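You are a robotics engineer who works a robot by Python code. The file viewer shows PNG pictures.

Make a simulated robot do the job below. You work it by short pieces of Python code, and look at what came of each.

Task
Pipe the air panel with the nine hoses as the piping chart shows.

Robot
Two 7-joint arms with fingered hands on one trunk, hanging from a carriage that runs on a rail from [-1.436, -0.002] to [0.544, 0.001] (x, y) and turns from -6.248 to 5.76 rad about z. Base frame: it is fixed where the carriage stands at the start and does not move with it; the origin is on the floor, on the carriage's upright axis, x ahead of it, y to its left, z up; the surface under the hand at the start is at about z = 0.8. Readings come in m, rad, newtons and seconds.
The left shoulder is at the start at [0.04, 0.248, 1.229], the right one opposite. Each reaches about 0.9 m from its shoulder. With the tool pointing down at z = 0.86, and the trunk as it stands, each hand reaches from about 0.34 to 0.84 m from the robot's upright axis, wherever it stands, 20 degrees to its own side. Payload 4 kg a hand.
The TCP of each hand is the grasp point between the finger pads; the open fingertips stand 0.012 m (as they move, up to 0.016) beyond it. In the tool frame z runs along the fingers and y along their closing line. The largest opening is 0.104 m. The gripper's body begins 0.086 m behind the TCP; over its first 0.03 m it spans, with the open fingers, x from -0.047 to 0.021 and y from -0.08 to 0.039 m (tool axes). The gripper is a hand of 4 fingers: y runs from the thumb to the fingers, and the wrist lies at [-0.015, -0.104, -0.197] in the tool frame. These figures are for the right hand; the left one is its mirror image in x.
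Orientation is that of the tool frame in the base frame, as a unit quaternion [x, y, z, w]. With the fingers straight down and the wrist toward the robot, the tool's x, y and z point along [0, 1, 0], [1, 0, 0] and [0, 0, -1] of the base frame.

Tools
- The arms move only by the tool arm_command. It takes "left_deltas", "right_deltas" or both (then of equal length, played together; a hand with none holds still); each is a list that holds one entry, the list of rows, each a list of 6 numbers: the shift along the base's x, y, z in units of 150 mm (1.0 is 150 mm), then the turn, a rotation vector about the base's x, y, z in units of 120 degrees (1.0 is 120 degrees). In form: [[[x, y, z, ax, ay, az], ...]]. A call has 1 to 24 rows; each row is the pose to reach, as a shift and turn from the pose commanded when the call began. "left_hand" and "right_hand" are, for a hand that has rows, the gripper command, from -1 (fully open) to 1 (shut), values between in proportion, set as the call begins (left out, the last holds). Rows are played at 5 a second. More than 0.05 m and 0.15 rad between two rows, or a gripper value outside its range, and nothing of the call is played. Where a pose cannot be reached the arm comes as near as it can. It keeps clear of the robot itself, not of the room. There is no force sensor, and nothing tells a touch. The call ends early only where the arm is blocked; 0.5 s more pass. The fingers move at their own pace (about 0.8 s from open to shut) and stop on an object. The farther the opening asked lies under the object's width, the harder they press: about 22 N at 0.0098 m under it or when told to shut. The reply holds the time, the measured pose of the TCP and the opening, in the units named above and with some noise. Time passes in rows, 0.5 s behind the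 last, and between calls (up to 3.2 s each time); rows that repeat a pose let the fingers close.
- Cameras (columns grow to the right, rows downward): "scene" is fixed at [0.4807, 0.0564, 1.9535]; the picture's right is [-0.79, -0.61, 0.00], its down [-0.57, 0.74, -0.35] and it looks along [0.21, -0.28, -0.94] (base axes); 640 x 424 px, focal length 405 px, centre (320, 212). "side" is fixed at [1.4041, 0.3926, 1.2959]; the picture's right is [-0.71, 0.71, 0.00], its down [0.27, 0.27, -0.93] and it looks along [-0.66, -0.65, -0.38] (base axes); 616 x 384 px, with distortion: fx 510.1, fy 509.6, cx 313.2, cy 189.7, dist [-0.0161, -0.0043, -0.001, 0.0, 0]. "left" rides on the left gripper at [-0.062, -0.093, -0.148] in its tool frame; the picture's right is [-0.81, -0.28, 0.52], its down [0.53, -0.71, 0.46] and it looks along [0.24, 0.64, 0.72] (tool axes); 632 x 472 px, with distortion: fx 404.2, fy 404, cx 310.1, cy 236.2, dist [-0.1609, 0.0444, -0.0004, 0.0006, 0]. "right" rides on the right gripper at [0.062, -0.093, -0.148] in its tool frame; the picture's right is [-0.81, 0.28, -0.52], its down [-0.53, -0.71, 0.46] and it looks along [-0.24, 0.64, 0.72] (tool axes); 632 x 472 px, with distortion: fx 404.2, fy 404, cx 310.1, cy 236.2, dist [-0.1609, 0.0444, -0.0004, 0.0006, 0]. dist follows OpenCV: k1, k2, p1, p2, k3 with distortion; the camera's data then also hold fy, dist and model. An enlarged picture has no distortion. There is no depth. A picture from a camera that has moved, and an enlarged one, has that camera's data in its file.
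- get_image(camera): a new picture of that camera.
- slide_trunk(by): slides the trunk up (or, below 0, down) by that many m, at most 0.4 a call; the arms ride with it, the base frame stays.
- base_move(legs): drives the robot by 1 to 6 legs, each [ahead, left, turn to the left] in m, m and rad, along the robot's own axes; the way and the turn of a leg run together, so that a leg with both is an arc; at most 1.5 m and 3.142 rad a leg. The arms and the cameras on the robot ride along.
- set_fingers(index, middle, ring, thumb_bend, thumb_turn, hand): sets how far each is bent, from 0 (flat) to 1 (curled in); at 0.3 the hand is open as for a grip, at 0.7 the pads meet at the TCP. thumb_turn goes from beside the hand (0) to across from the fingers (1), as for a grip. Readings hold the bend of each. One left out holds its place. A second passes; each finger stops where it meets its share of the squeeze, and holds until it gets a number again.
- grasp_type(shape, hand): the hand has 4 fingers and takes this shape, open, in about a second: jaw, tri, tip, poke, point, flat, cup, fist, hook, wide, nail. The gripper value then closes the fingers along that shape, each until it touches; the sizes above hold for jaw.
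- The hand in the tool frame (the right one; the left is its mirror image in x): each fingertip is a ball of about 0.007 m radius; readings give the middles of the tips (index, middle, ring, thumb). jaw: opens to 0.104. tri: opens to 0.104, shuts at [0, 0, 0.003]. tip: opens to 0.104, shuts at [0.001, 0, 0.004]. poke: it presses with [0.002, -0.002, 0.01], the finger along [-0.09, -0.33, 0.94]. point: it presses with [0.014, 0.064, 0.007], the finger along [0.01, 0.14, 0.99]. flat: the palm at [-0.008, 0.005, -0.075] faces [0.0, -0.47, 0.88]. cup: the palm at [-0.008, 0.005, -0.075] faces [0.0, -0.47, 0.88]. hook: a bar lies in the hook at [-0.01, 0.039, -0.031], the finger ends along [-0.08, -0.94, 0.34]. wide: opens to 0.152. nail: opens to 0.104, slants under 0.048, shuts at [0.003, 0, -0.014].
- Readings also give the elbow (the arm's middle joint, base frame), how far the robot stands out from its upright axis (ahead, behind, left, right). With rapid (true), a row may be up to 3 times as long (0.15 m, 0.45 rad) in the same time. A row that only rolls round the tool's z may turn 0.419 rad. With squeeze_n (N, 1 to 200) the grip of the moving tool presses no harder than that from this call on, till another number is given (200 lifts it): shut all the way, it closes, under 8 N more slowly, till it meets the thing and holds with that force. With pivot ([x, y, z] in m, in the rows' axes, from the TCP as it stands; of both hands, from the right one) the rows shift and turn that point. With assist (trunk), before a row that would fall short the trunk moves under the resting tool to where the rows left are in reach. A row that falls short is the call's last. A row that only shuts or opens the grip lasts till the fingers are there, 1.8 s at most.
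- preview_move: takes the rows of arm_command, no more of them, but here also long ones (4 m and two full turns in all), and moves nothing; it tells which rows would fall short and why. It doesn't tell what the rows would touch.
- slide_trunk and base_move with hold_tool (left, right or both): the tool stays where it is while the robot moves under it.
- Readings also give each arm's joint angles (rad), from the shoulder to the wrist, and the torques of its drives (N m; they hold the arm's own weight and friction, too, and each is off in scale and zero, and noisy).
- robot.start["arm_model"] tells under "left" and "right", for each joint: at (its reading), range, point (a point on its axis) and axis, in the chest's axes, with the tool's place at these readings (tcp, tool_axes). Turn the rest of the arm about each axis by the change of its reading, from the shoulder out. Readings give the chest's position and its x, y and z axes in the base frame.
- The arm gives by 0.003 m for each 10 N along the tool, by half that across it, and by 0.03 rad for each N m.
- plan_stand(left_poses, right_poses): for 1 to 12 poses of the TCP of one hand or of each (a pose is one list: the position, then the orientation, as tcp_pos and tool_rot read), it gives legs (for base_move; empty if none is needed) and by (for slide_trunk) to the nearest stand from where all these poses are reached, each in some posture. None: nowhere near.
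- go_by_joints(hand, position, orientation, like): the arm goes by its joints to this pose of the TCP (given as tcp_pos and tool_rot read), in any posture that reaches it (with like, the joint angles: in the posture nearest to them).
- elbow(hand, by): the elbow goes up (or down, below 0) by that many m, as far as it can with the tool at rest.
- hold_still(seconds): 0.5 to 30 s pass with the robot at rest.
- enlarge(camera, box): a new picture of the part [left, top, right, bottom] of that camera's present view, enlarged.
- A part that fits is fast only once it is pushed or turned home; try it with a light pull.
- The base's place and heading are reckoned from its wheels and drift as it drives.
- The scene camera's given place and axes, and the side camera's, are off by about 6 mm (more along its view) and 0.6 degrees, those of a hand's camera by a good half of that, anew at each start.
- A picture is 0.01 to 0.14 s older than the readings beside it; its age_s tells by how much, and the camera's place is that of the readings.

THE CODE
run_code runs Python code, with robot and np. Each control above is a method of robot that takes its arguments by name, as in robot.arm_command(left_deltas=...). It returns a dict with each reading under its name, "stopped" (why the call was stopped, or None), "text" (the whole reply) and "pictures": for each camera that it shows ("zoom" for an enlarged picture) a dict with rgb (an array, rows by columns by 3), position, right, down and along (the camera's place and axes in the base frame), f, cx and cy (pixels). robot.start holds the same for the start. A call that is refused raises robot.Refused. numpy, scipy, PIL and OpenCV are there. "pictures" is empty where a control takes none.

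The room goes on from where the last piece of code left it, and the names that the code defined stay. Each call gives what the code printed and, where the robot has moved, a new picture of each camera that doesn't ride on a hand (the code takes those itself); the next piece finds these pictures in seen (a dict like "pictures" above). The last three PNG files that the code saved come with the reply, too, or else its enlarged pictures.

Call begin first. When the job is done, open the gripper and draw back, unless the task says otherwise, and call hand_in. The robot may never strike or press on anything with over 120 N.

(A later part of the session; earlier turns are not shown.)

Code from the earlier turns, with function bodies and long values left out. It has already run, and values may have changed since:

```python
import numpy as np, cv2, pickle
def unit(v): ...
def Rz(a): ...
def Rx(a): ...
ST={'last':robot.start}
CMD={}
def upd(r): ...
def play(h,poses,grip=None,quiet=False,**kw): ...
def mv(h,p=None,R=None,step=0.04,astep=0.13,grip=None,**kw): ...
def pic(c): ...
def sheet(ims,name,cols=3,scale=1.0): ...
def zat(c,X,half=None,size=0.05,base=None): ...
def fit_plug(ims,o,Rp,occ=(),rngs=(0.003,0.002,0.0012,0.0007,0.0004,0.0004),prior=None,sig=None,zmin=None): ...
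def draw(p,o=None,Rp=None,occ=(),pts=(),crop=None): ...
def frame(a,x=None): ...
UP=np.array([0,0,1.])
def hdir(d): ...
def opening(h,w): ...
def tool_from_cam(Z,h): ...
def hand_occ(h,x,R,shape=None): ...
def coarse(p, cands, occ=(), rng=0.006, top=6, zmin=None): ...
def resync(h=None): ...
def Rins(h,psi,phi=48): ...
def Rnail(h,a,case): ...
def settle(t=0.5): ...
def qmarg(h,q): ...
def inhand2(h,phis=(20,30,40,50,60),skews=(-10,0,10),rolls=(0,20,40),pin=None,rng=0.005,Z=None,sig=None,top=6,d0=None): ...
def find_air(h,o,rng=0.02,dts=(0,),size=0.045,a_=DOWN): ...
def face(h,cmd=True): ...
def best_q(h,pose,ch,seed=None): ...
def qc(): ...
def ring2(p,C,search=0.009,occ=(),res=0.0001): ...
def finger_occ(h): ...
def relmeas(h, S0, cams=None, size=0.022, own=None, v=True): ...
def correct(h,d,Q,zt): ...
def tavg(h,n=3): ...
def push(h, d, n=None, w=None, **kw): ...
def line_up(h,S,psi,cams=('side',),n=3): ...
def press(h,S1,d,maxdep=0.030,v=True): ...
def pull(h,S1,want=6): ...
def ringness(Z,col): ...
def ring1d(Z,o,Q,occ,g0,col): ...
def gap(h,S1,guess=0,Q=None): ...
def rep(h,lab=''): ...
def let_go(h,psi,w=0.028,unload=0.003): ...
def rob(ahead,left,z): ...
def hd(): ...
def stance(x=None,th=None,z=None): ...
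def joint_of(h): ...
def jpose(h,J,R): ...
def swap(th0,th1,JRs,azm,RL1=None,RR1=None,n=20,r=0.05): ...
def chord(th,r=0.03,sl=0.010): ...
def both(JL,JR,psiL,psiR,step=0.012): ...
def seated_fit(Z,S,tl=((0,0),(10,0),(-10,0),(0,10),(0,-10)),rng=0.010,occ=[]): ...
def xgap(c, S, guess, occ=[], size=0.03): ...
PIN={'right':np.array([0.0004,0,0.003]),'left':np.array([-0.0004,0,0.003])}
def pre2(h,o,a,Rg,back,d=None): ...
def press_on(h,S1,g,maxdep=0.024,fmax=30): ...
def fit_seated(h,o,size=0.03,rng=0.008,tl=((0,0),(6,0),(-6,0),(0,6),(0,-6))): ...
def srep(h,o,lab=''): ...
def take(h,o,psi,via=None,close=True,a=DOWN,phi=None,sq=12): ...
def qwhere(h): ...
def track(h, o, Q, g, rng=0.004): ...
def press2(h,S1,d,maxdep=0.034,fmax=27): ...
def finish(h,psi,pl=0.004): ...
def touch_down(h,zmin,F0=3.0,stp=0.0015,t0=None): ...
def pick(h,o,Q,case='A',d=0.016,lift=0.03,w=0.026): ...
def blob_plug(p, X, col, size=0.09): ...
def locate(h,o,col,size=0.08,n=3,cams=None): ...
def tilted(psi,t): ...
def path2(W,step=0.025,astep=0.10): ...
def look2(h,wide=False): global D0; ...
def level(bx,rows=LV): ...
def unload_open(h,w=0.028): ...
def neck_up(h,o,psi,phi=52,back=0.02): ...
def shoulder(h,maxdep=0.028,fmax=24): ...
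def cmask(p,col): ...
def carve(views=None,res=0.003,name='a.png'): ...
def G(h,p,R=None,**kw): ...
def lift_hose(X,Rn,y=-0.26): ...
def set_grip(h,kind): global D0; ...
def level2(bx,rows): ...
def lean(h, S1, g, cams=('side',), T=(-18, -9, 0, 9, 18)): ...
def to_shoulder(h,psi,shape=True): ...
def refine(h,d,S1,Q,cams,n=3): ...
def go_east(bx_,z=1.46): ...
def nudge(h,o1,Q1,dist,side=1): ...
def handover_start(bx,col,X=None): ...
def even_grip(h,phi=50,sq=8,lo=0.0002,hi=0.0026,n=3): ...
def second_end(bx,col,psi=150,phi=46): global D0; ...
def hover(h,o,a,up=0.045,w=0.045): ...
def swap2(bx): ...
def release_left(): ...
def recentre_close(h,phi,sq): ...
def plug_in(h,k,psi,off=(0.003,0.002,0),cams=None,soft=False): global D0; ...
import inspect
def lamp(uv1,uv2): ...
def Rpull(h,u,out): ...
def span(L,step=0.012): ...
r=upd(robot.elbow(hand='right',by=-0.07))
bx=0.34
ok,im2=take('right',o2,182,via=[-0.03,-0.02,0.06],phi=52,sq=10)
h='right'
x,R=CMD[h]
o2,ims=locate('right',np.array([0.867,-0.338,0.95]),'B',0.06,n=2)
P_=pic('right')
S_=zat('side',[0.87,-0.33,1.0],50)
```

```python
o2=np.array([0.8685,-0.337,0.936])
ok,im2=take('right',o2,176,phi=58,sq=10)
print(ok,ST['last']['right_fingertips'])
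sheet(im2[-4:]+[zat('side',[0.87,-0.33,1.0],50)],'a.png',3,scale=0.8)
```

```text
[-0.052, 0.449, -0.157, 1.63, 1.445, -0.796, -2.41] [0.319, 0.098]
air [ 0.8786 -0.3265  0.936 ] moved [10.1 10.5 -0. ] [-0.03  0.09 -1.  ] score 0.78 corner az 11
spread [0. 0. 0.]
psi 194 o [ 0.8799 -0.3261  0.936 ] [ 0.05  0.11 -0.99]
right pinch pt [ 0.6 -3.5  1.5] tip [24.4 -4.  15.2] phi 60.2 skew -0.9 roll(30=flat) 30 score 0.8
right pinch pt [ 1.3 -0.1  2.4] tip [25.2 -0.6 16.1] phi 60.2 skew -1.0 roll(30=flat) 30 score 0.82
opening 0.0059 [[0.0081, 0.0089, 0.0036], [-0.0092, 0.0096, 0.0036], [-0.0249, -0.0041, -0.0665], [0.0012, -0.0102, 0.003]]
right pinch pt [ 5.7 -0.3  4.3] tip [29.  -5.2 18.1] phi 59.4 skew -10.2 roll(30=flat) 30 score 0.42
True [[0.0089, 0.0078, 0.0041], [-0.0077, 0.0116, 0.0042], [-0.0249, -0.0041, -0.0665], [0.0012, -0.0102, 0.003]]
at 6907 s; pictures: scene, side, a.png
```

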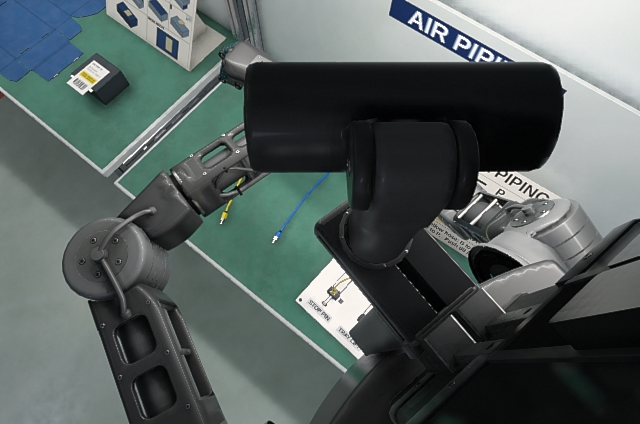

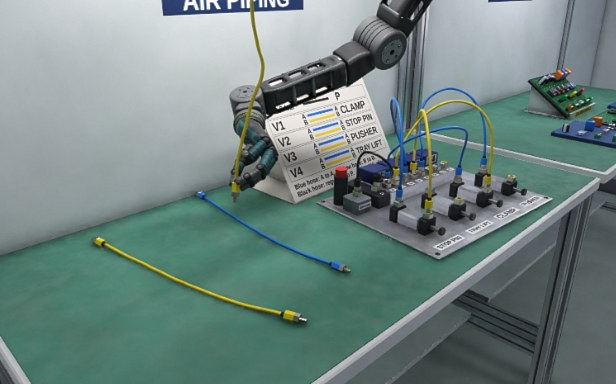

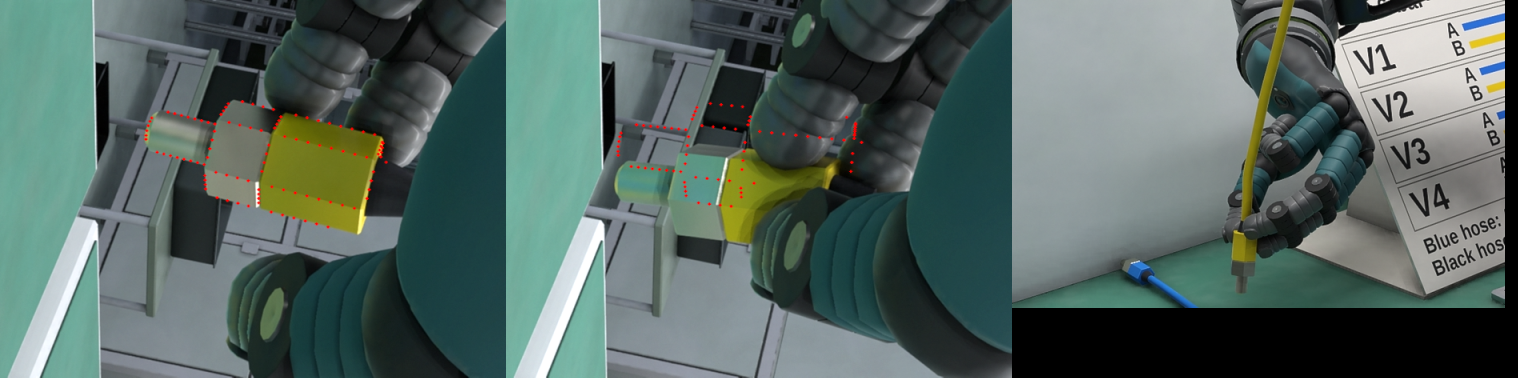

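```python
out=even_grip('right',phi=55,sq=10,lo=0.0012,hi=0.0042)
print(type(out), ST['last']['right_fingertips'], PIN['right'])
im=look2('right',wide=True)
sheet([im,zat('side',[0.87,-0.33,1.0],50)],'a.png',2)
```

```text
regrip -3.8 [0.0012 0.     0.002 ]
right pinch pt [-1.1  2.4 15.7] tip [22.8  1.6 29.2] phi 60.7 skew -1.5 roll(30=flat) 34 score 0.79
right pinch pt [ 4.3 -0.1 -5.7] tip [28.4 -0.8  7.6] phi 61.1 skew -1.4 roll(30=flat) 34 score 0.84
right pinch pt [1.1 0.5 1.9] tip [25.2 -0.1 15.2] phi 61.0 skew -1.4 roll(30=flat) 34 score 0.84
opening 0.0144 [[0.0078, 0.0122, 0.0035], [-0.0092, 0.0134, 0.0039], [-0.0252, -0.0043, -0.0664], [0.0012, -0.0116, 0.0014]]
right pinch pt [-0.3 -3.1  4.1] tip [22.5 -4.3 19.4] phi 56.2 skew -2.6 roll(30=flat) 16 score 0.72
regrip -1.2 [0.0017 0.     0.0014]
right pinch pt [ 0.9 -0.2  2.1] tip [25.  -0.8 15.4] phi 61.0 skew -1.4 roll(30=flat) 34 score 0.83
right pinch pt [ 2.2 -0.7  1.6] tip [26.3 -1.4 14.9] phi 61.1 skew -1.4 roll(30=flat) 34 score 0.81
opening 0.0089 [[0.0086, 0.01, 0.0041], [-0.0086, 0.0106, 0.0038], [-0.025, -0.0042, -0.0662], [-0.0007, -0.0127, 0.0033]]
right pinch pt [ 1.1 -4.3  2.5] tip [22.7 -7.9 19.1] phi 52.3 skew -7.5 roll(30=flat) 40 score 0.79
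regrip -0.7 [0.0022 0.     0.0008]
right pinch pt [1.2 0.3 4.1] tip [25.2 -0.3 17.4] phi 60.9 skew -1.2 roll(30=flat) 35 score 0.79
right pinch pt [1.6 0.  1.3] tip [25.7 -0.6 14.6] phi 61.3 skew -1.4 roll(30=flat) 36 score 0.82
opening 0.009 [[0.0091, 0.0104, 0.0047], [-0.0084, 0.0095, 0.0041], [-0.0248, -0.0038, -0.0653], [0.0003, -0.0128, 0.0019]]
right pinch pt [ 0.5 -4.1  1.7] tip [21.2 -7.9 19.4] phi 49.6 skew -7.9 roll(30=flat) 39 score 0.79
<class 'list'> [[0.0091, 0.0104, 0.0047], [-0.0084, 0.0095, 0.0041], [-0.0248, -0.0038, -0.0653], [0.0003, -0.0128, 0.0019]] [0.0022 0.     0.0008]
right pinch pt [ 0.5 -4.1  1.7] tip [21.2 -7.9 19.4] phi 49.6 skew -7.9 roll(30=flat) 39 score 0.78
at 6939 s; pictures: scene, side, a.png
```

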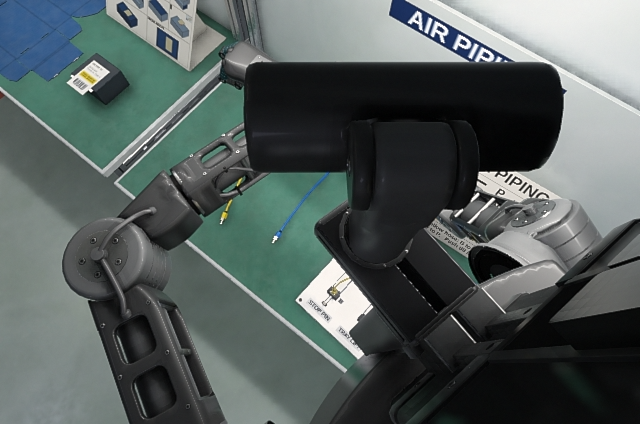

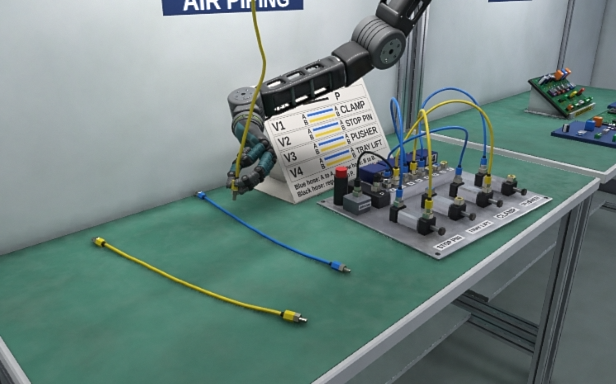

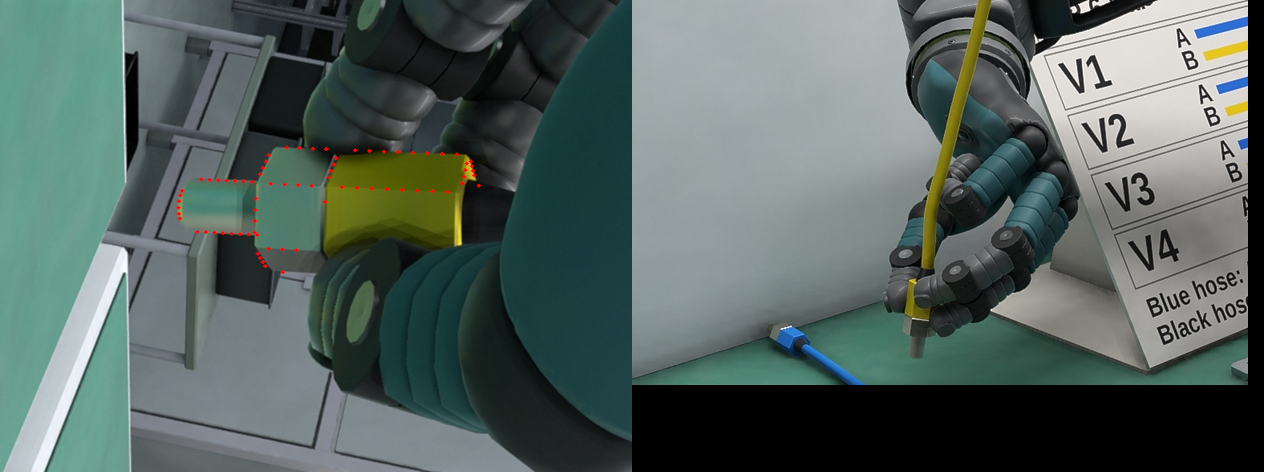

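```python
h='right'
play(h,[CMD[h]]*4,grip=opening(h,0.018)); play(h,[CMD[h]]*4,grip=opening(h,0.028)); settle(3.0)
inhand2(h,phis=(60,),skews=(0,),rolls=(0,15,45),rng=0.007,top=3)
PIN[h]=np.array([0.002,0,0.0008])
ok,ims=recentre_close(h,55,10); print(ok,ST['last']['right_fingertips'])
sheet(ims,'a.png',2)
```

```text
right pinch pt [2.4 2.3 0.5] tip [26.6  1.5 13.5] phi 61.7 skew -1.5 roll(30=flat) 36 score 0.83
right pinch pt [-0.3  0.9  8.5] tip [22.1  0.9 24.4] phi 54.8 skew -0.0 roll(30=flat) 28 score 0.81
right pinch pt [1.5 0.8 1.8] tip [23.9  0.8 17.7] phi 54.6 skew 0.1 roll(30=flat) 28 score 0.83
opening 0.003 [[0.008, 0.0055, 0.0024], [-0.0079, 0.013, 0.0041], [-0.0254, -0.0037, -0.0648], [0.0003, -0.0095, 0.003]]
right pinch pt [-4.   2.8  6.6] tip [21.5 -4.3 14.1] phi 73.7 skew -14.9 roll(30=flat) 40 score 0.32
True [[0.008, 0.0055, 0.0024], [-0.0079, 0.013, 0.0041], [-0.0254, -0.0037, -0.0648], [0.0003, -0.0095, 0.003]]
at 6955 s; pictures: scene, side, a.png
```

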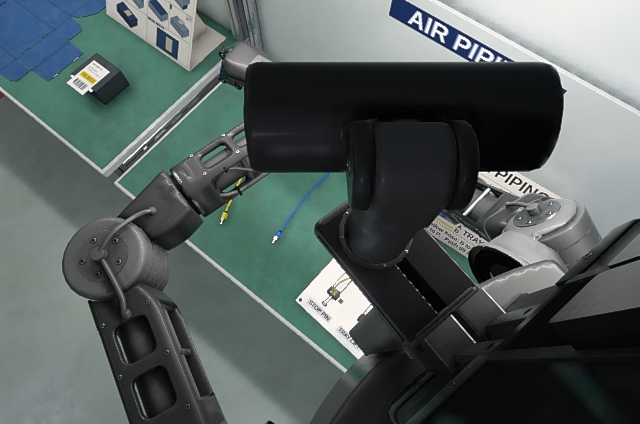

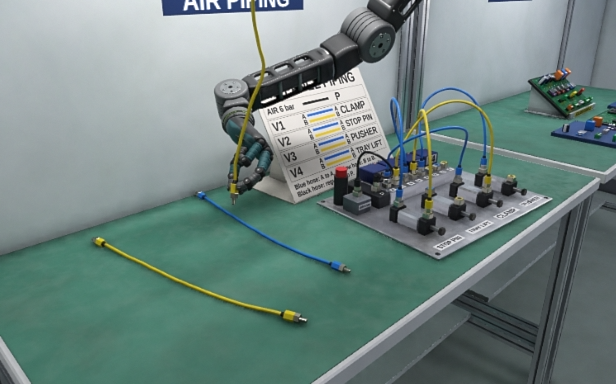

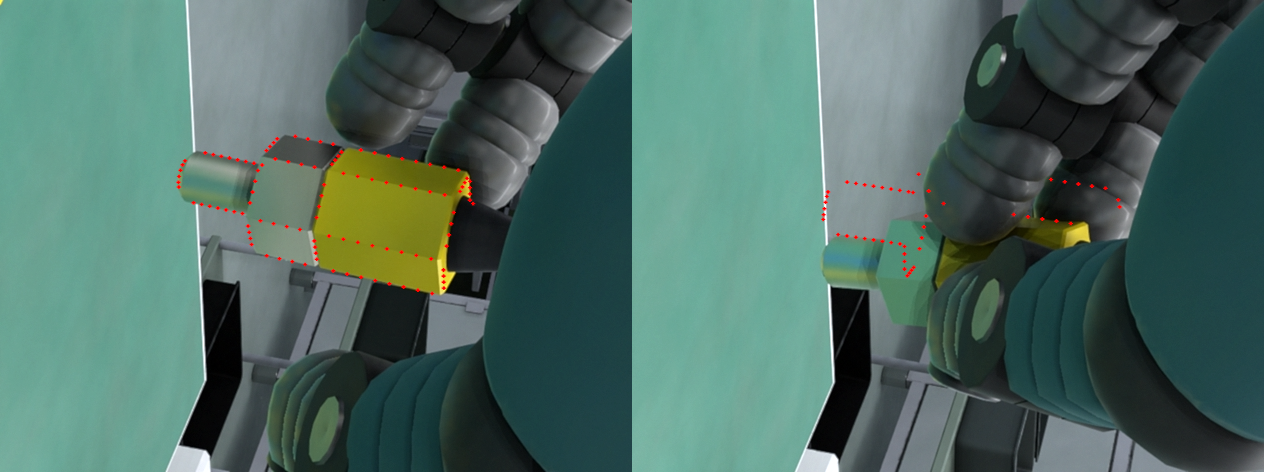

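```python
h='right'
play(h,[CMD[h]]*4,grip=opening(h,0.02)); play(h,[CMD[h]]*4,grip=opening(h,0.05))
x,R=CMD[h]; mv(h,x+hdir(195)*0.06+UP*0.01,step=0.008)
G('right',[bx+0.36,-0.35,1.12],Rins('right',182,48),step=0.025); settle(3)
ims=[zat('side',[0.87,-0.33,1.08],75),pic('right')]
J=joint_of('left'); print(J)
r=G('left',*jpose('left',J+[0.035,-0.025,0],Rnail('left',hdir(45),'A')@Rx(-35)),step=0.006,astep=0.04); print(r['left_joint angles']); settle(10)
ims+=[zat('side',[0.87,-0.33,1.08],75),pic('right')]
sheet(ims,'a.png',2)
```

```text
[ 0.875  -0.2545  1.3745]
[1.557, 0.344, -1.515, 1.663, 0.466, -0.852, 1.204]
at 6980 s; pictures: scene, side, a.png
```

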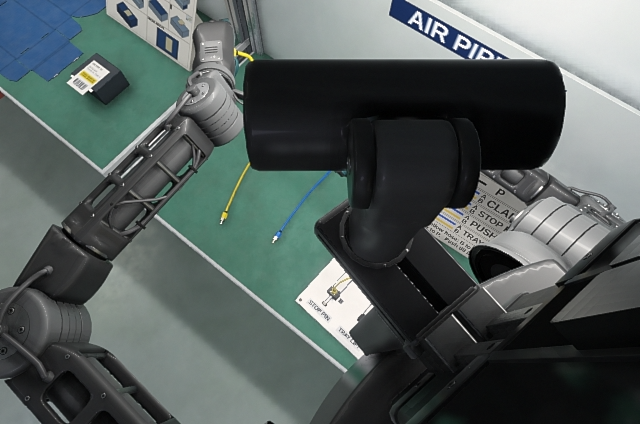

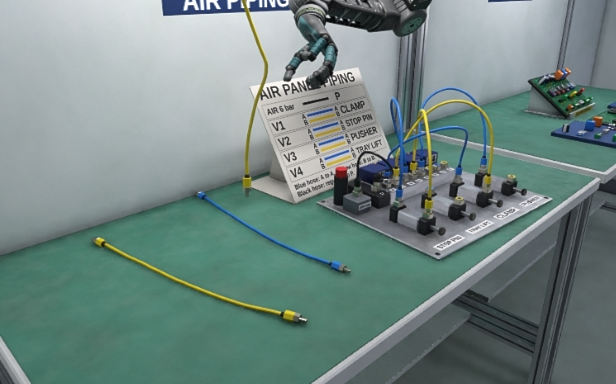

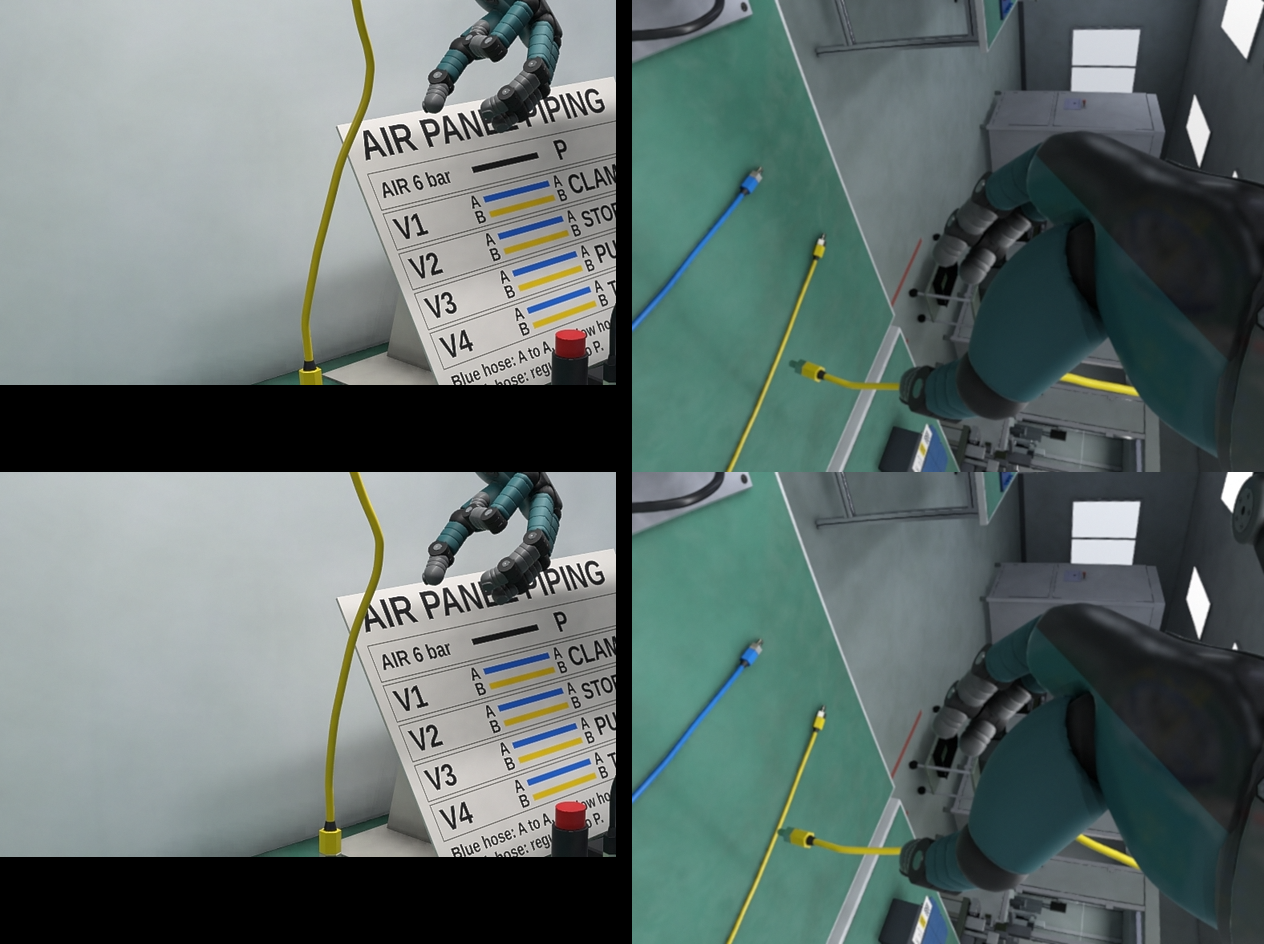

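```python
o2,ims=locate('right',np.array([0.85,-0.335,0.95]),'B',0.06,n=2); print(o2)
set_grip('right','tri'); print(PIN['right']); PIN['right']=np.array([0.0012,0,0.002])
ok,im2=take('right',o2,186,via=[-0.03,-0.02,0.06],phi=53,sq=10)
print(ok,ST['last']['right_fingertips'])
sheet(im2[-4:]+[zat('side',[0.85,-0.33,1.0],50)],'a.png',3,scale=0.8)
```

```text
[ 0.8606 -0.3271  0.9471] [0.0005, 0.0005]
  [ 0.8606 -0.3271  0.9471] [0.0005, 0.0005]
[ 0.8606 -0.3271  0.9291]
[0.0007 0.     0.0026]
[0.063, 0.508, -0.216, 1.527, 1.529, -0.983, -2.452] [0.432, 0.085]
air [ 0.8633 -0.3255  0.934 ] moved [2.7 1.6 4.9] [ 0.05  0.03 -1.  ] score 0.77 corner az 25
spread [0.1 0.  0.1]
psi 205 o [ 0.8634 -0.3255  0.9341] [ 0.06  0.04 -1.  ]
right pinch pt [ 1.1 -4.8  7.9] tip [23.3 -5.5 24.2] phi 53.7 skew -1.4 roll(30=flat) 28 score 0.79
right pinch pt [ 0.1 -0.8  2.3] tip [22.1 -1.6 18.8] phi 53.1 skew -1.6 roll(30=flat) 28 score 0.78
right pinch pt [ 1.5 -0.   2.1] tip [23.5 -0.9 18.5] phi 53.2 skew -1.7 roll(30=flat) 28 score 0.81
opening 0.0 [[0.0085, 0.0069, 0.0048], [-0.0074, 0.0013, 0.0046], [-0.0253, -0.0073, -0.0546], [-0.0008, -0.0078, 0.0044]]
right pinch pt [-1.7  3.4 -1.2] tip [19.4  3.5 16.4] phi 50.2 skew 0.2 roll(30=flat) 29 score 0.35
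True [[0.0074, 0.0027, 0.0038], [-0.0079, -0.0003, 0.0035], [-0.025, -0.0077, -0.0604], [0.0008, -0.0058, 0.003]]
at 7000 s; pictures: scene, side, a.png
```

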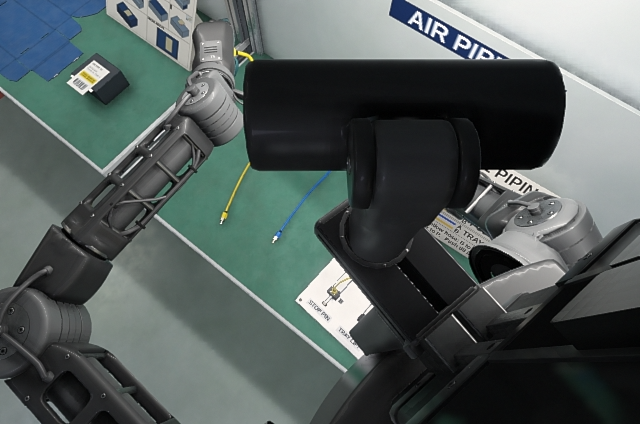

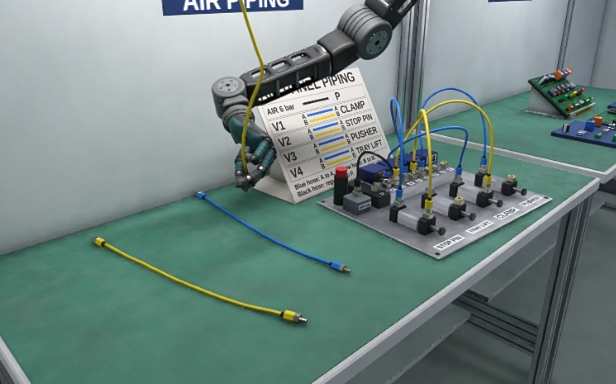

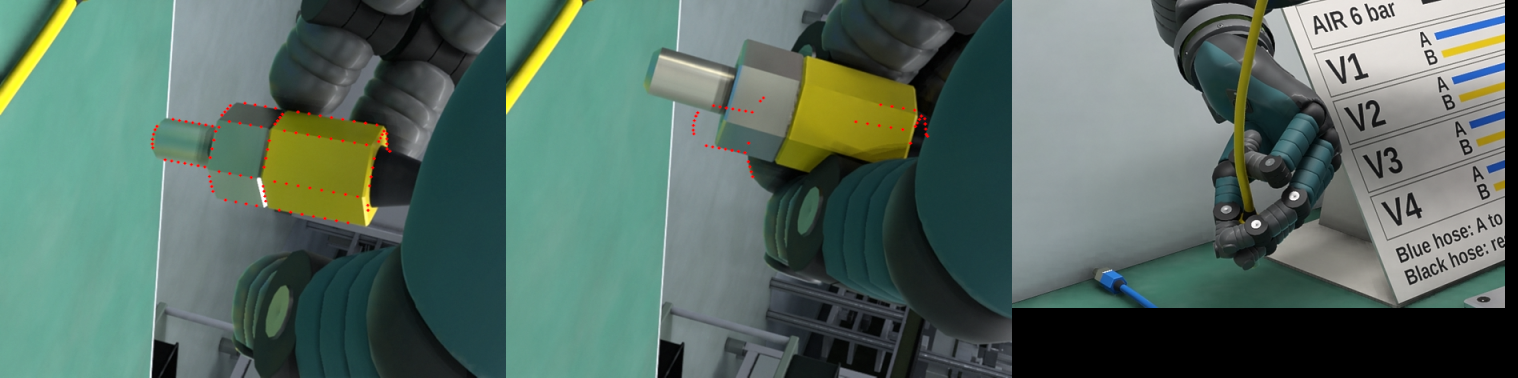

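```python
h='right'
play(h,[CMD[h]]*4,grip=opening(h,0.016)); play(h,[CMD[h]]*4,grip=opening(h,0.028)); settle(4.0)
set_grip('right','tri'); PIN[h]=np.array([0.0005,0,0.003])
inhand2(h,phis=(53,),skews=(0,),rolls=(0,15,45),rng=0.008,top=3)
ok,ims=recentre_close(h,53,10); print(ok,ST['last']['right_fingertips'])
sheet(ims,'a.png',2)
```

```text
right pinch pt [ 1.7 -0.5 -1.1] tip [23.8 -1.1 15.3] phi 53.5 skew -1.3 roll(30=flat) 30 score 0.81
right pinch pt [0.1 0.  6.1] tip [22.2 -0.  22.5] phi 53.3 skew -0.1 roll(30=flat) 30 score 0.77
right pinch pt [ 1.2 -0.4  4.5] tip [23.2 -0.5 20.9] phi 53.3 skew -0.2 roll(30=flat) 30 score 0.8
right pinch pt [ 0.2 -0.6  2.8] tip [22.2 -0.7 19.2] phi 53.3 skew -0.1 roll(30=flat) 30 score 0.75
opening 0.0086 [[0.0089, 0.0132, 0.0044], [-0.008, 0.0092, 0.0028], [-0.0243, -0.0035, -0.0654], [-0.0004, -0.0092, 0.0022]]
right pinch pt [ 3.4 -1.6 -2.9] tip [23.5 -7.9 14.8] phi 48.7 skew -13.2 roll(30=flat) 34 score 0.91
True [[0.0089, 0.0132, 0.0044], [-0.0074, 0.0083, 0.0027], [-0.0243, -0.0035, -0.0654], [-0.0004, -0.0092, 0.0022]]
at 7016 s; pictures: scene, side, a.png
```

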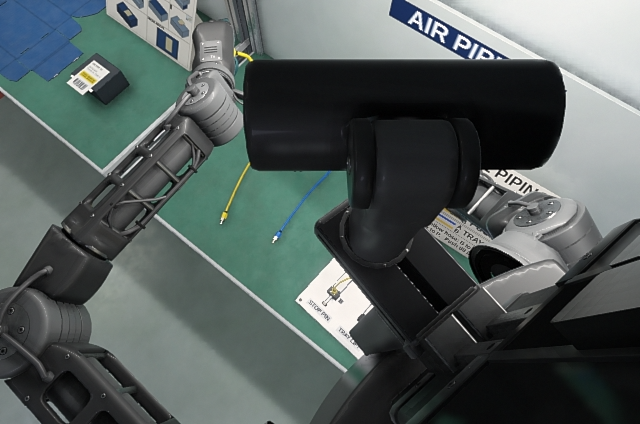

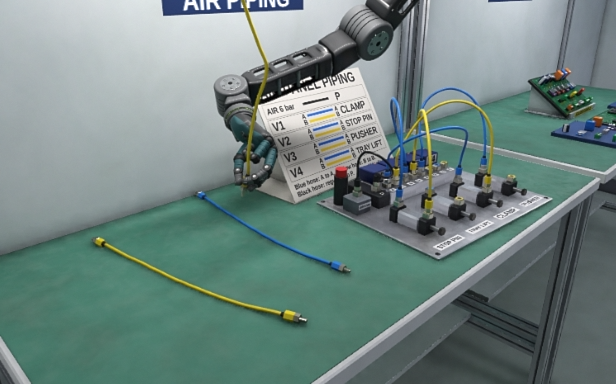

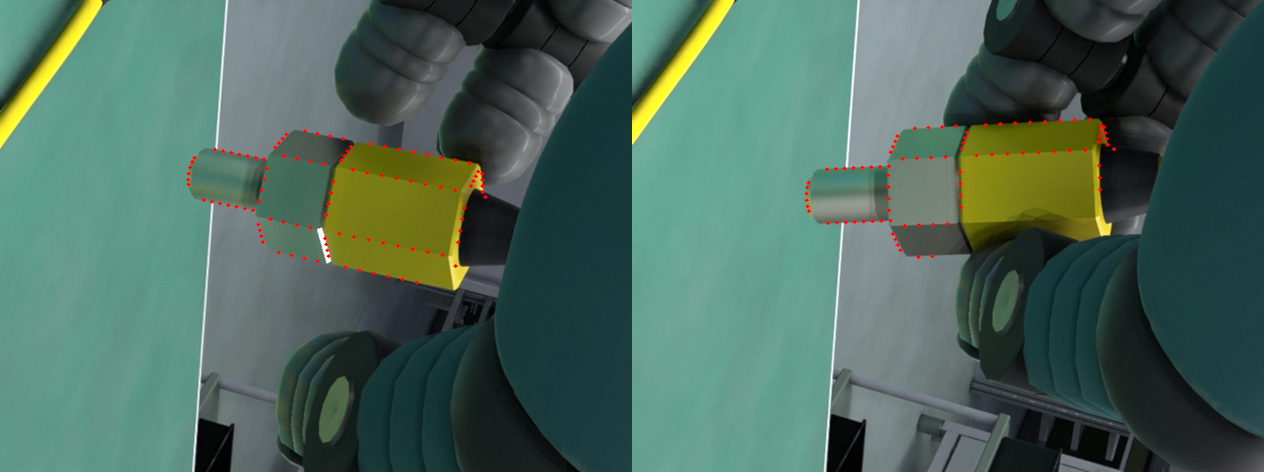

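```python
def regrip(h,pin,phi,sq=9):
    play(h,[CMD[h]]*4,grip=opening(h,0.016)); play(h,[CMD[h]]*4,grip=opening(h,0.028)); settle(4.0)
    PIN[h]=np.array(pin); inhand2(h,phis=(phi,),skews=(0,),rolls=(0,15,45),rng=0.008,top=3)
    ok,ims=recentre_close(h,phi,sq); print(ok,ST['last'][h+'_fingertips']); return ok,ims
ok,ims=regrip('right',[-0.0005,0,0.0042],53)
sheet(ims,'a.png',2)
```

```text
right pinch pt [-0.2 -2.   2.1] tip [21.9 -2.1 18.5] phi 53.4 skew -0.1 roll(30=flat) 31 score 0.79
right pinch pt [-1.1  0.8  7. ] tip [20.8  0.8 23.6] phi 52.9 skew -0.1 roll(30=flat) 30 score 0.8
right pinch pt [0.1 0.3 5. ] tip [22.   0.2 21.6] phi 52.8 skew -0.0 roll(30=flat) 30 score 0.81
opening 0.007 [[0.0079, 0.006, 0.0034], [-0.009, 0.0107, 0.0043], [-0.0244, -0.0044, -0.0642], [0.0004, -0.013, 0.0032]]
right pinch pt [-4.4 -1.7 12.3] tip [14.1 -1.9 32.7] phi 42.2 skew -0.4 roll(30=flat) 11 score 0.67
True [[0.0079, 0.006, 0.0034], [-0.009, 0.0107, 0.0043], [-0.0244, -0.0044, -0.0642], [0.0004, -0.013, 0.0032]]
at 7031 s; pictures: scene, side, a.png
```

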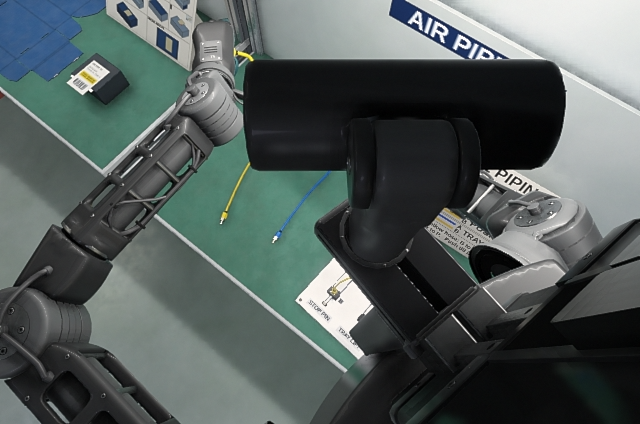

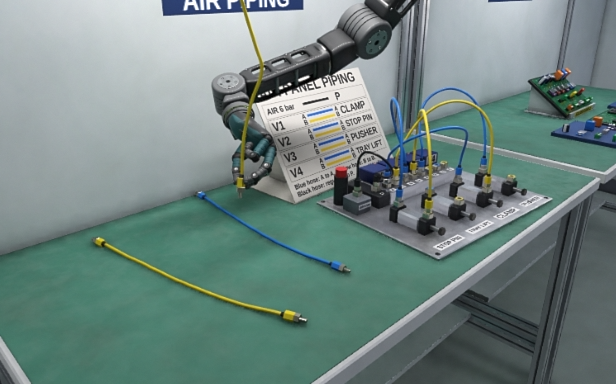

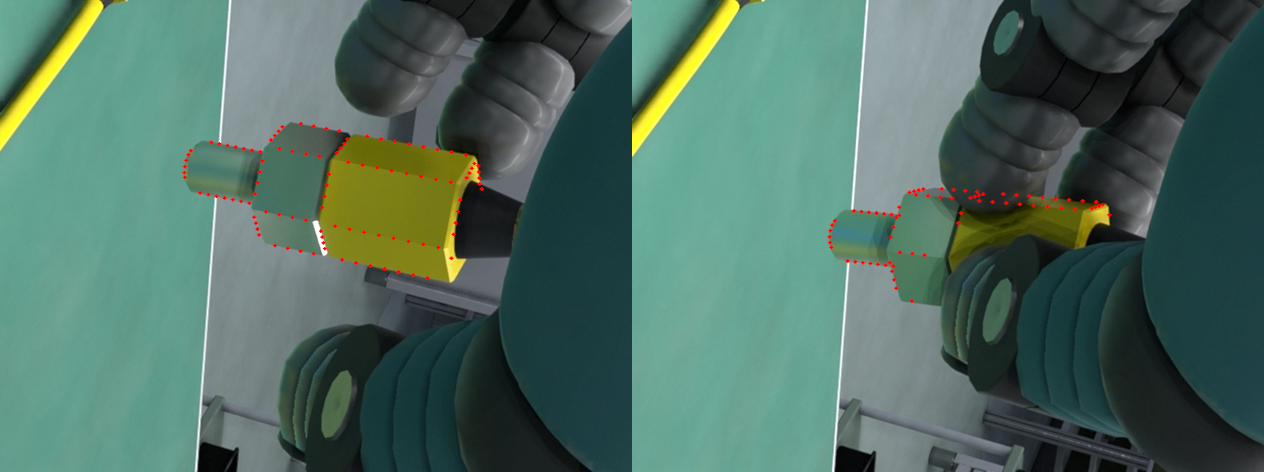

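```python
ok,ims=regrip('right',[0.0005,0,0.0033],56)
settle(2); print(ST['last']['right_fingertips'])
sheet(ims,'a.png',2)
```

```text
right pinch pt [0.8 2.7 4. ] tip [22.7  2.6 20.7] phi 52.8 skew -0.1 roll(30=flat) 29 score 0.81
right pinch pt [-0.2 -0.1  5.9] tip [22.5  0.3 21.4] phi 55.6 skew 0.8 roll(30=flat) 29 score 0.8
right pinch pt [ 0.5 -0.9  2.7] tip [23.2 -0.6 18.2] phi 55.7 skew 0.6 roll(30=flat) 30 score 0.78
opening 0.0132 [[0.0082, 0.0134, 0.0037], [-0.009, 0.0129, 0.0029], [-0.0248, -0.0044, -0.0647], [0.0001, -0.0117, 0.0021]]
right pinch pt [ 0.2 -2.2  3.5] tip [22.  -1.9 20.3] phi 52.3 skew 0.7 roll(30=flat) 32 score 0.78
True [[0.0075, 0.0128, 0.0025], [-0.009, 0.0129, 0.0029], [-0.0248, -0.0044, -0.0647], [0.0001, -0.0117, 0.0021]]
[[0.0075, 0.0128, 0.0025], [-0.009, 0.0129, 0.0029], [-0.0248, -0.0044, -0.0647], [-0.0011, -0.0105, 0.0023]]
at 7048 s; pictures: scene, side, a.png
```

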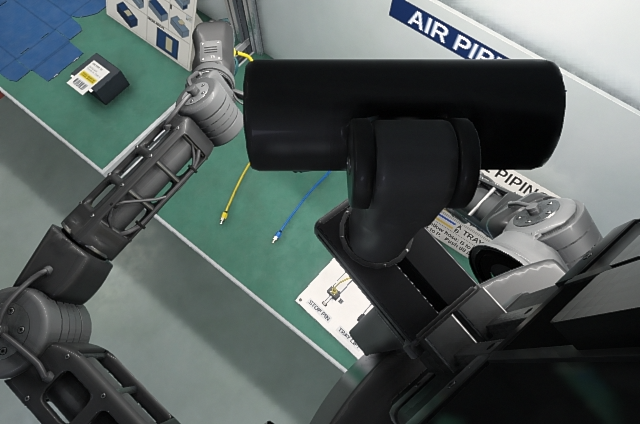

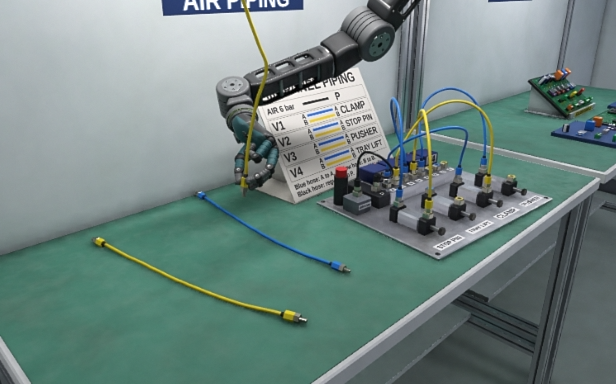

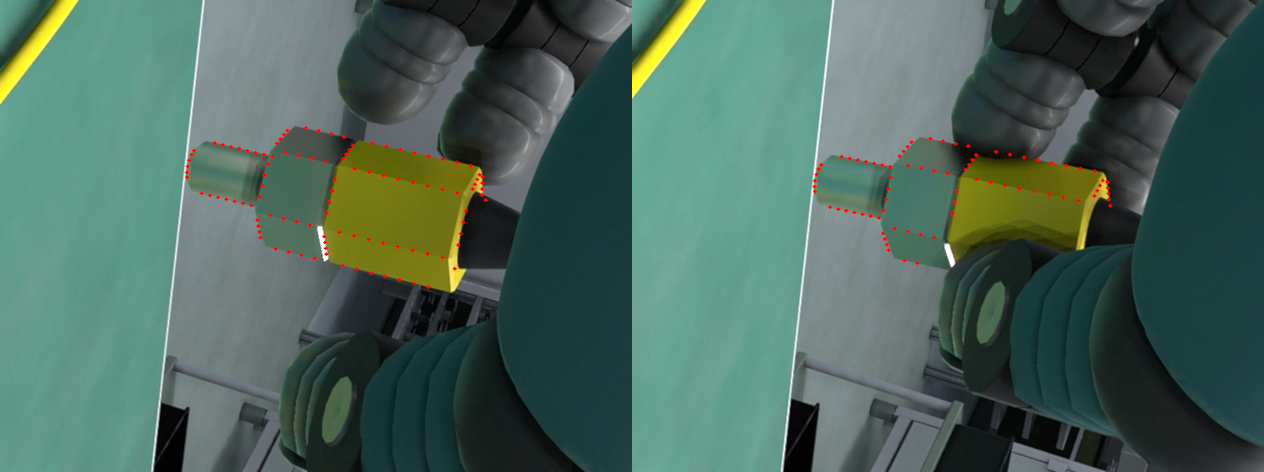

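```python
r=play('right',[CMD['right']]*2,grip=1.0,squeeze_n=10); look2('right')
r=swap2(bx); settle(2); im=look2('right'); print(ST['last']['right_fingertips'])
sheet([im,pic('right'),pic('left')],'a.png',3,scale=0.85)
```

```text
right pinch pt [ 0.1 -1.3  3.3] tip [20.2 -2.9 22. ] phi 47.0 skew -3.3 roll(30=flat) 37 score 0.86
right pinch pt [ 0.9 -1.6  2.4] tip [22.9 -3.3 18.7] phi 53.5 skew -3.7 roll(30=flat) 38 score 0.89
[[0.0083, 0.0133, 0.0041], [-0.0091, 0.0119, 0.0043], [-0.0248, -0.0044, -0.0647], [-0.0002, -0.0111, 0.0024]]
at 7057 s; pictures: scene, side, a.png
```

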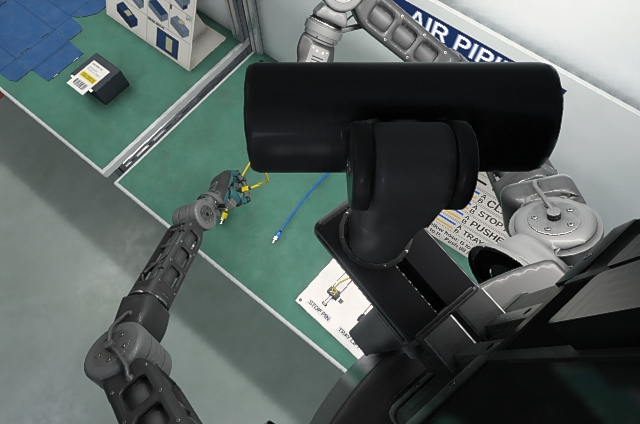

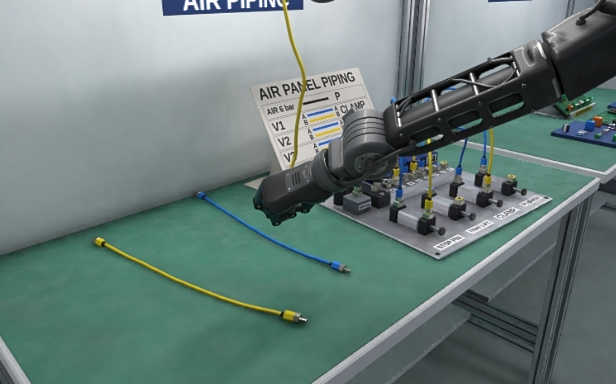

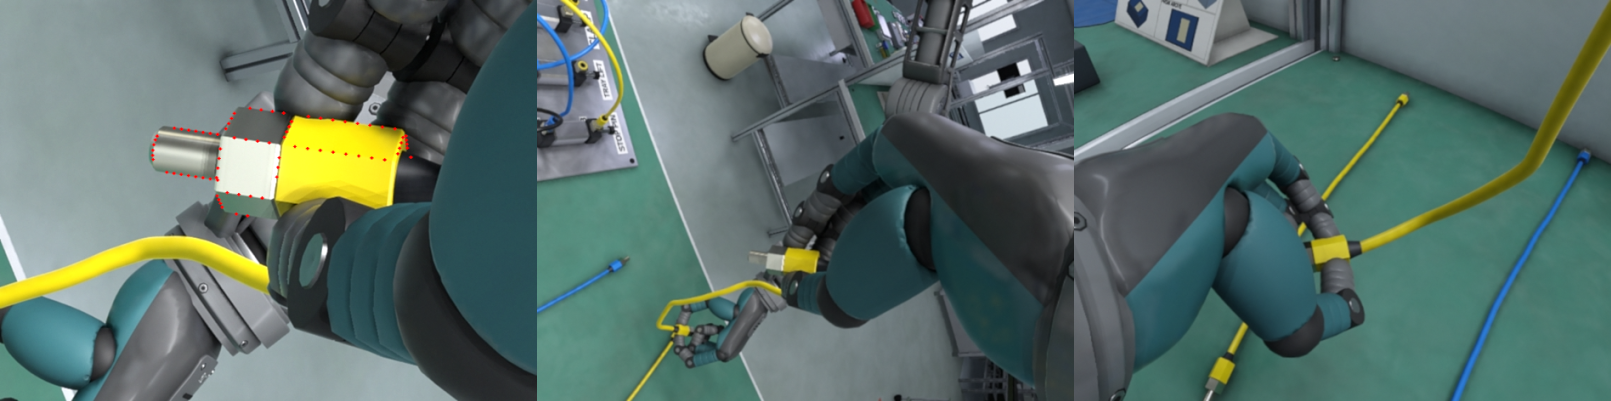

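```python
r=play('right',[CMD['right']]*2,grip=1.0,squeeze_n=9)
release_left(); r=upd(robot.elbow(hand='left',by=-0.16)); resync('left'); print(r['left_joint angles'])
im=look2('right')
o2,ims=locate('left',joint_of('right')+[0.06,0.07,-0.39],'B',0.095,n=2); print(o2,ST['last']['right_fingertips'])
sheet([im]+ims,'a.png',3,scale=0.85)
```

```text
released [[0.0083, 0.0129, 0.0037], [-0.0091, 0.0119, 0.0043]]
[[0.0083, 0.0129, 0.0037], [-0.0091, 0.0119, 0.0043]]
[1.014, 0.96, -1.733, 2.047, 0.269, -0.23, -0.323] [[0.0083, 0.0129, 0.0037], [-0.01, 0.011, 0.0032]]
[0.016, 0.609, -0.56, 2.042, 0.972, -0.735, -1.632]
right pinch pt [ 1.2 -1.9  1.7] tip [24.  -3.4 16.9] phi 56.3 skew -3.2 roll(30=flat) 38 score 0.88
  [ 0.8882 -0.2266  0.9376] [0.0014, 0.0014]
  [ 0.8909 -0.2301  0.9385] [0.0013, 0.0013]
[ 0.8896 -0.2283  0.9201] [[0.0083, 0.0129, 0.0037], [-0.0103, 0.0124, 0.0042], [-0.0248, -0.0044, -0.0647], [-0.0002, -0.0111, 0.0024]]
at 7069 s; pictures: scene, side, a.png
```

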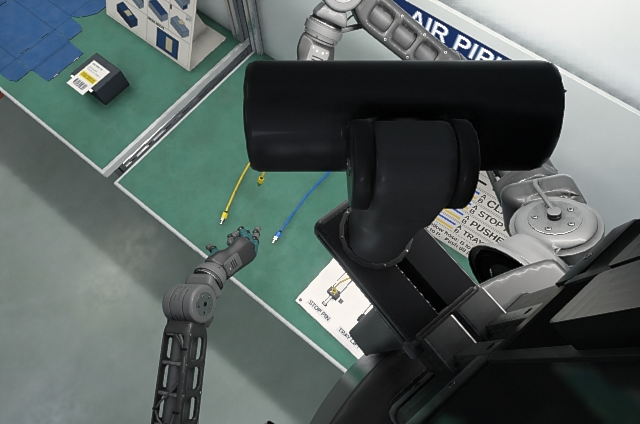

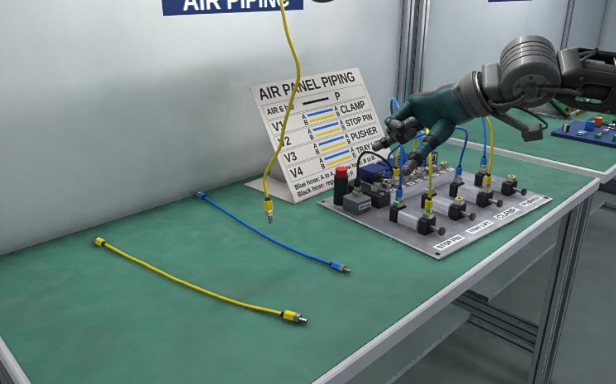

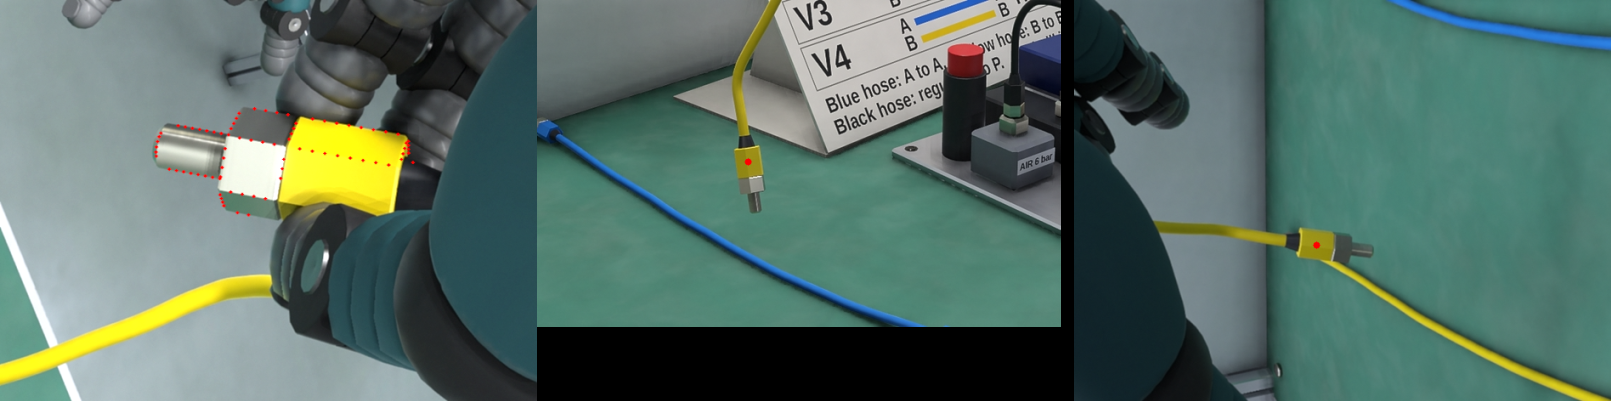

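```python
set_grip('left','tip'); ok,im2=take('left',o2,155,phi=59,sq=200,a=unit([0.04,0.18,-1])); print(ok,ST['last']['right_fingertips'],ST['last']['left_fingertips'])
sheet(im2[-3:]+[look2('right')],'a.png',3,scale=0.8)
```

```text
[0.22, 0.096, -0.771, 1.485, 0.367, -0.581, -1.529] [0.184, 0.102]
air [ 0.8896 -0.2235  0.9216] moved [0.  4.8 1.6] [ 0.12  0.28 -0.95] score 0.43 corner az 32
False [[0.0083, 0.0129, 0.0037], [-0.0103, 0.0124, 0.0042], [-0.0248, -0.0044, -0.0647], [-0.0002, -0.0111, 0.0024]] [[0.0006, 0.0326, 0.004], [0.0087, -0.0038, -0.0469], [0.0253, -0.007, -0.055], [0.0006, -0.0351, 0.0029]]
right pinch pt [ 1.  -1.9  2.2] tip [24.  -3.1 17.3] phi 56.6 skew -2.5 roll(30=flat) 41 score 0.88
at 7072 s; pictures: scene, side, a.png
```

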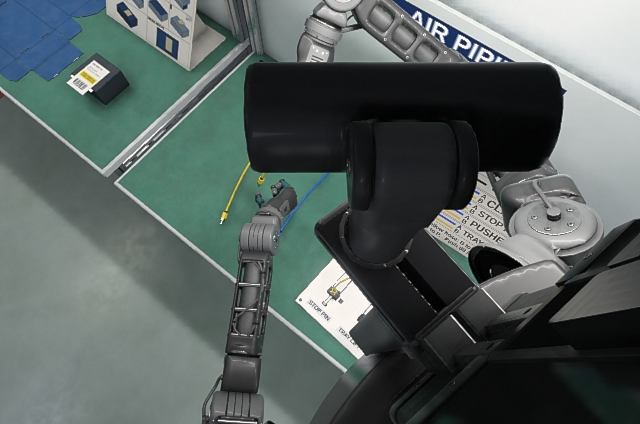

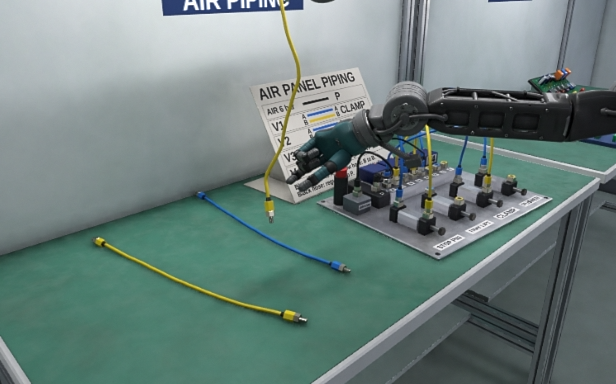

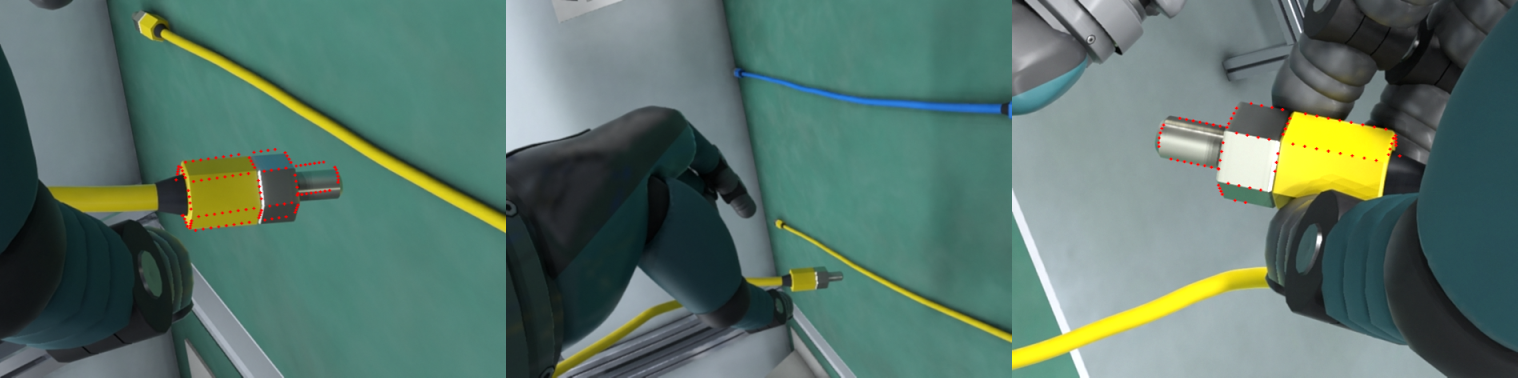

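```python
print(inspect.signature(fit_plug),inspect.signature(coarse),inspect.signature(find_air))
Zl=zat('left',o2,size=0.04); Zs=zat('side',o2,size=0.04); x,R=tool_from_cam(Zl,'left'); occ=hand_occ('left',x,R); C=[]
for ax_ in (0,0.12,0.24,0.36):
    for ay_ in (0.2,0.32,0.44,0.56):
        a=unit([ax_,ay_,-1])
        for rl in (0,20,40): C.append((np.array([0.8896,-0.2235,0.9216]),frame(a,np.array([1.,0,0]))@Rz(rl)))
F=[fit_plug([Zl],o_,Q_,occ,rngs=(0.002,0.0015,0.001,0.0007,0.0004,0.0004),sig=[0.004]*3+[0.25]*3) for s_,o_,Q_ in coarse(Zl,C,occ,0.008,6)]
F.sort(key=lambda r:-r[2]); [print(np.round(f[0],4),np.round(f[1][:,2],2),round(f[2],2)) for f in F]
o3,Q3,_=F[0]; sheet([draw(Zl,o3,Q3,occ),draw(Zs,o3,Q3)],'a.png',2)
```

```text
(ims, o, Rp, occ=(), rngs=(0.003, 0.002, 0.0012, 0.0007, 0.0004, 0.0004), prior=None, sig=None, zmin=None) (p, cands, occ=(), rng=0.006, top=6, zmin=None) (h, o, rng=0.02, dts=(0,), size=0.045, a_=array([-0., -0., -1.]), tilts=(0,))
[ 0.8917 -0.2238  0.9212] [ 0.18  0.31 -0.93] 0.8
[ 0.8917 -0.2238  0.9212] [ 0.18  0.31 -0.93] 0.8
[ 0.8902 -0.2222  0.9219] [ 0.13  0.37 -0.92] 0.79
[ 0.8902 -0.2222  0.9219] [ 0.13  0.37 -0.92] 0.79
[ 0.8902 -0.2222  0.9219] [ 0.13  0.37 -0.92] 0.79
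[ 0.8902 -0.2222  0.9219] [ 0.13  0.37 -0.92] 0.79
at 7072 s; pictures: a.png
```

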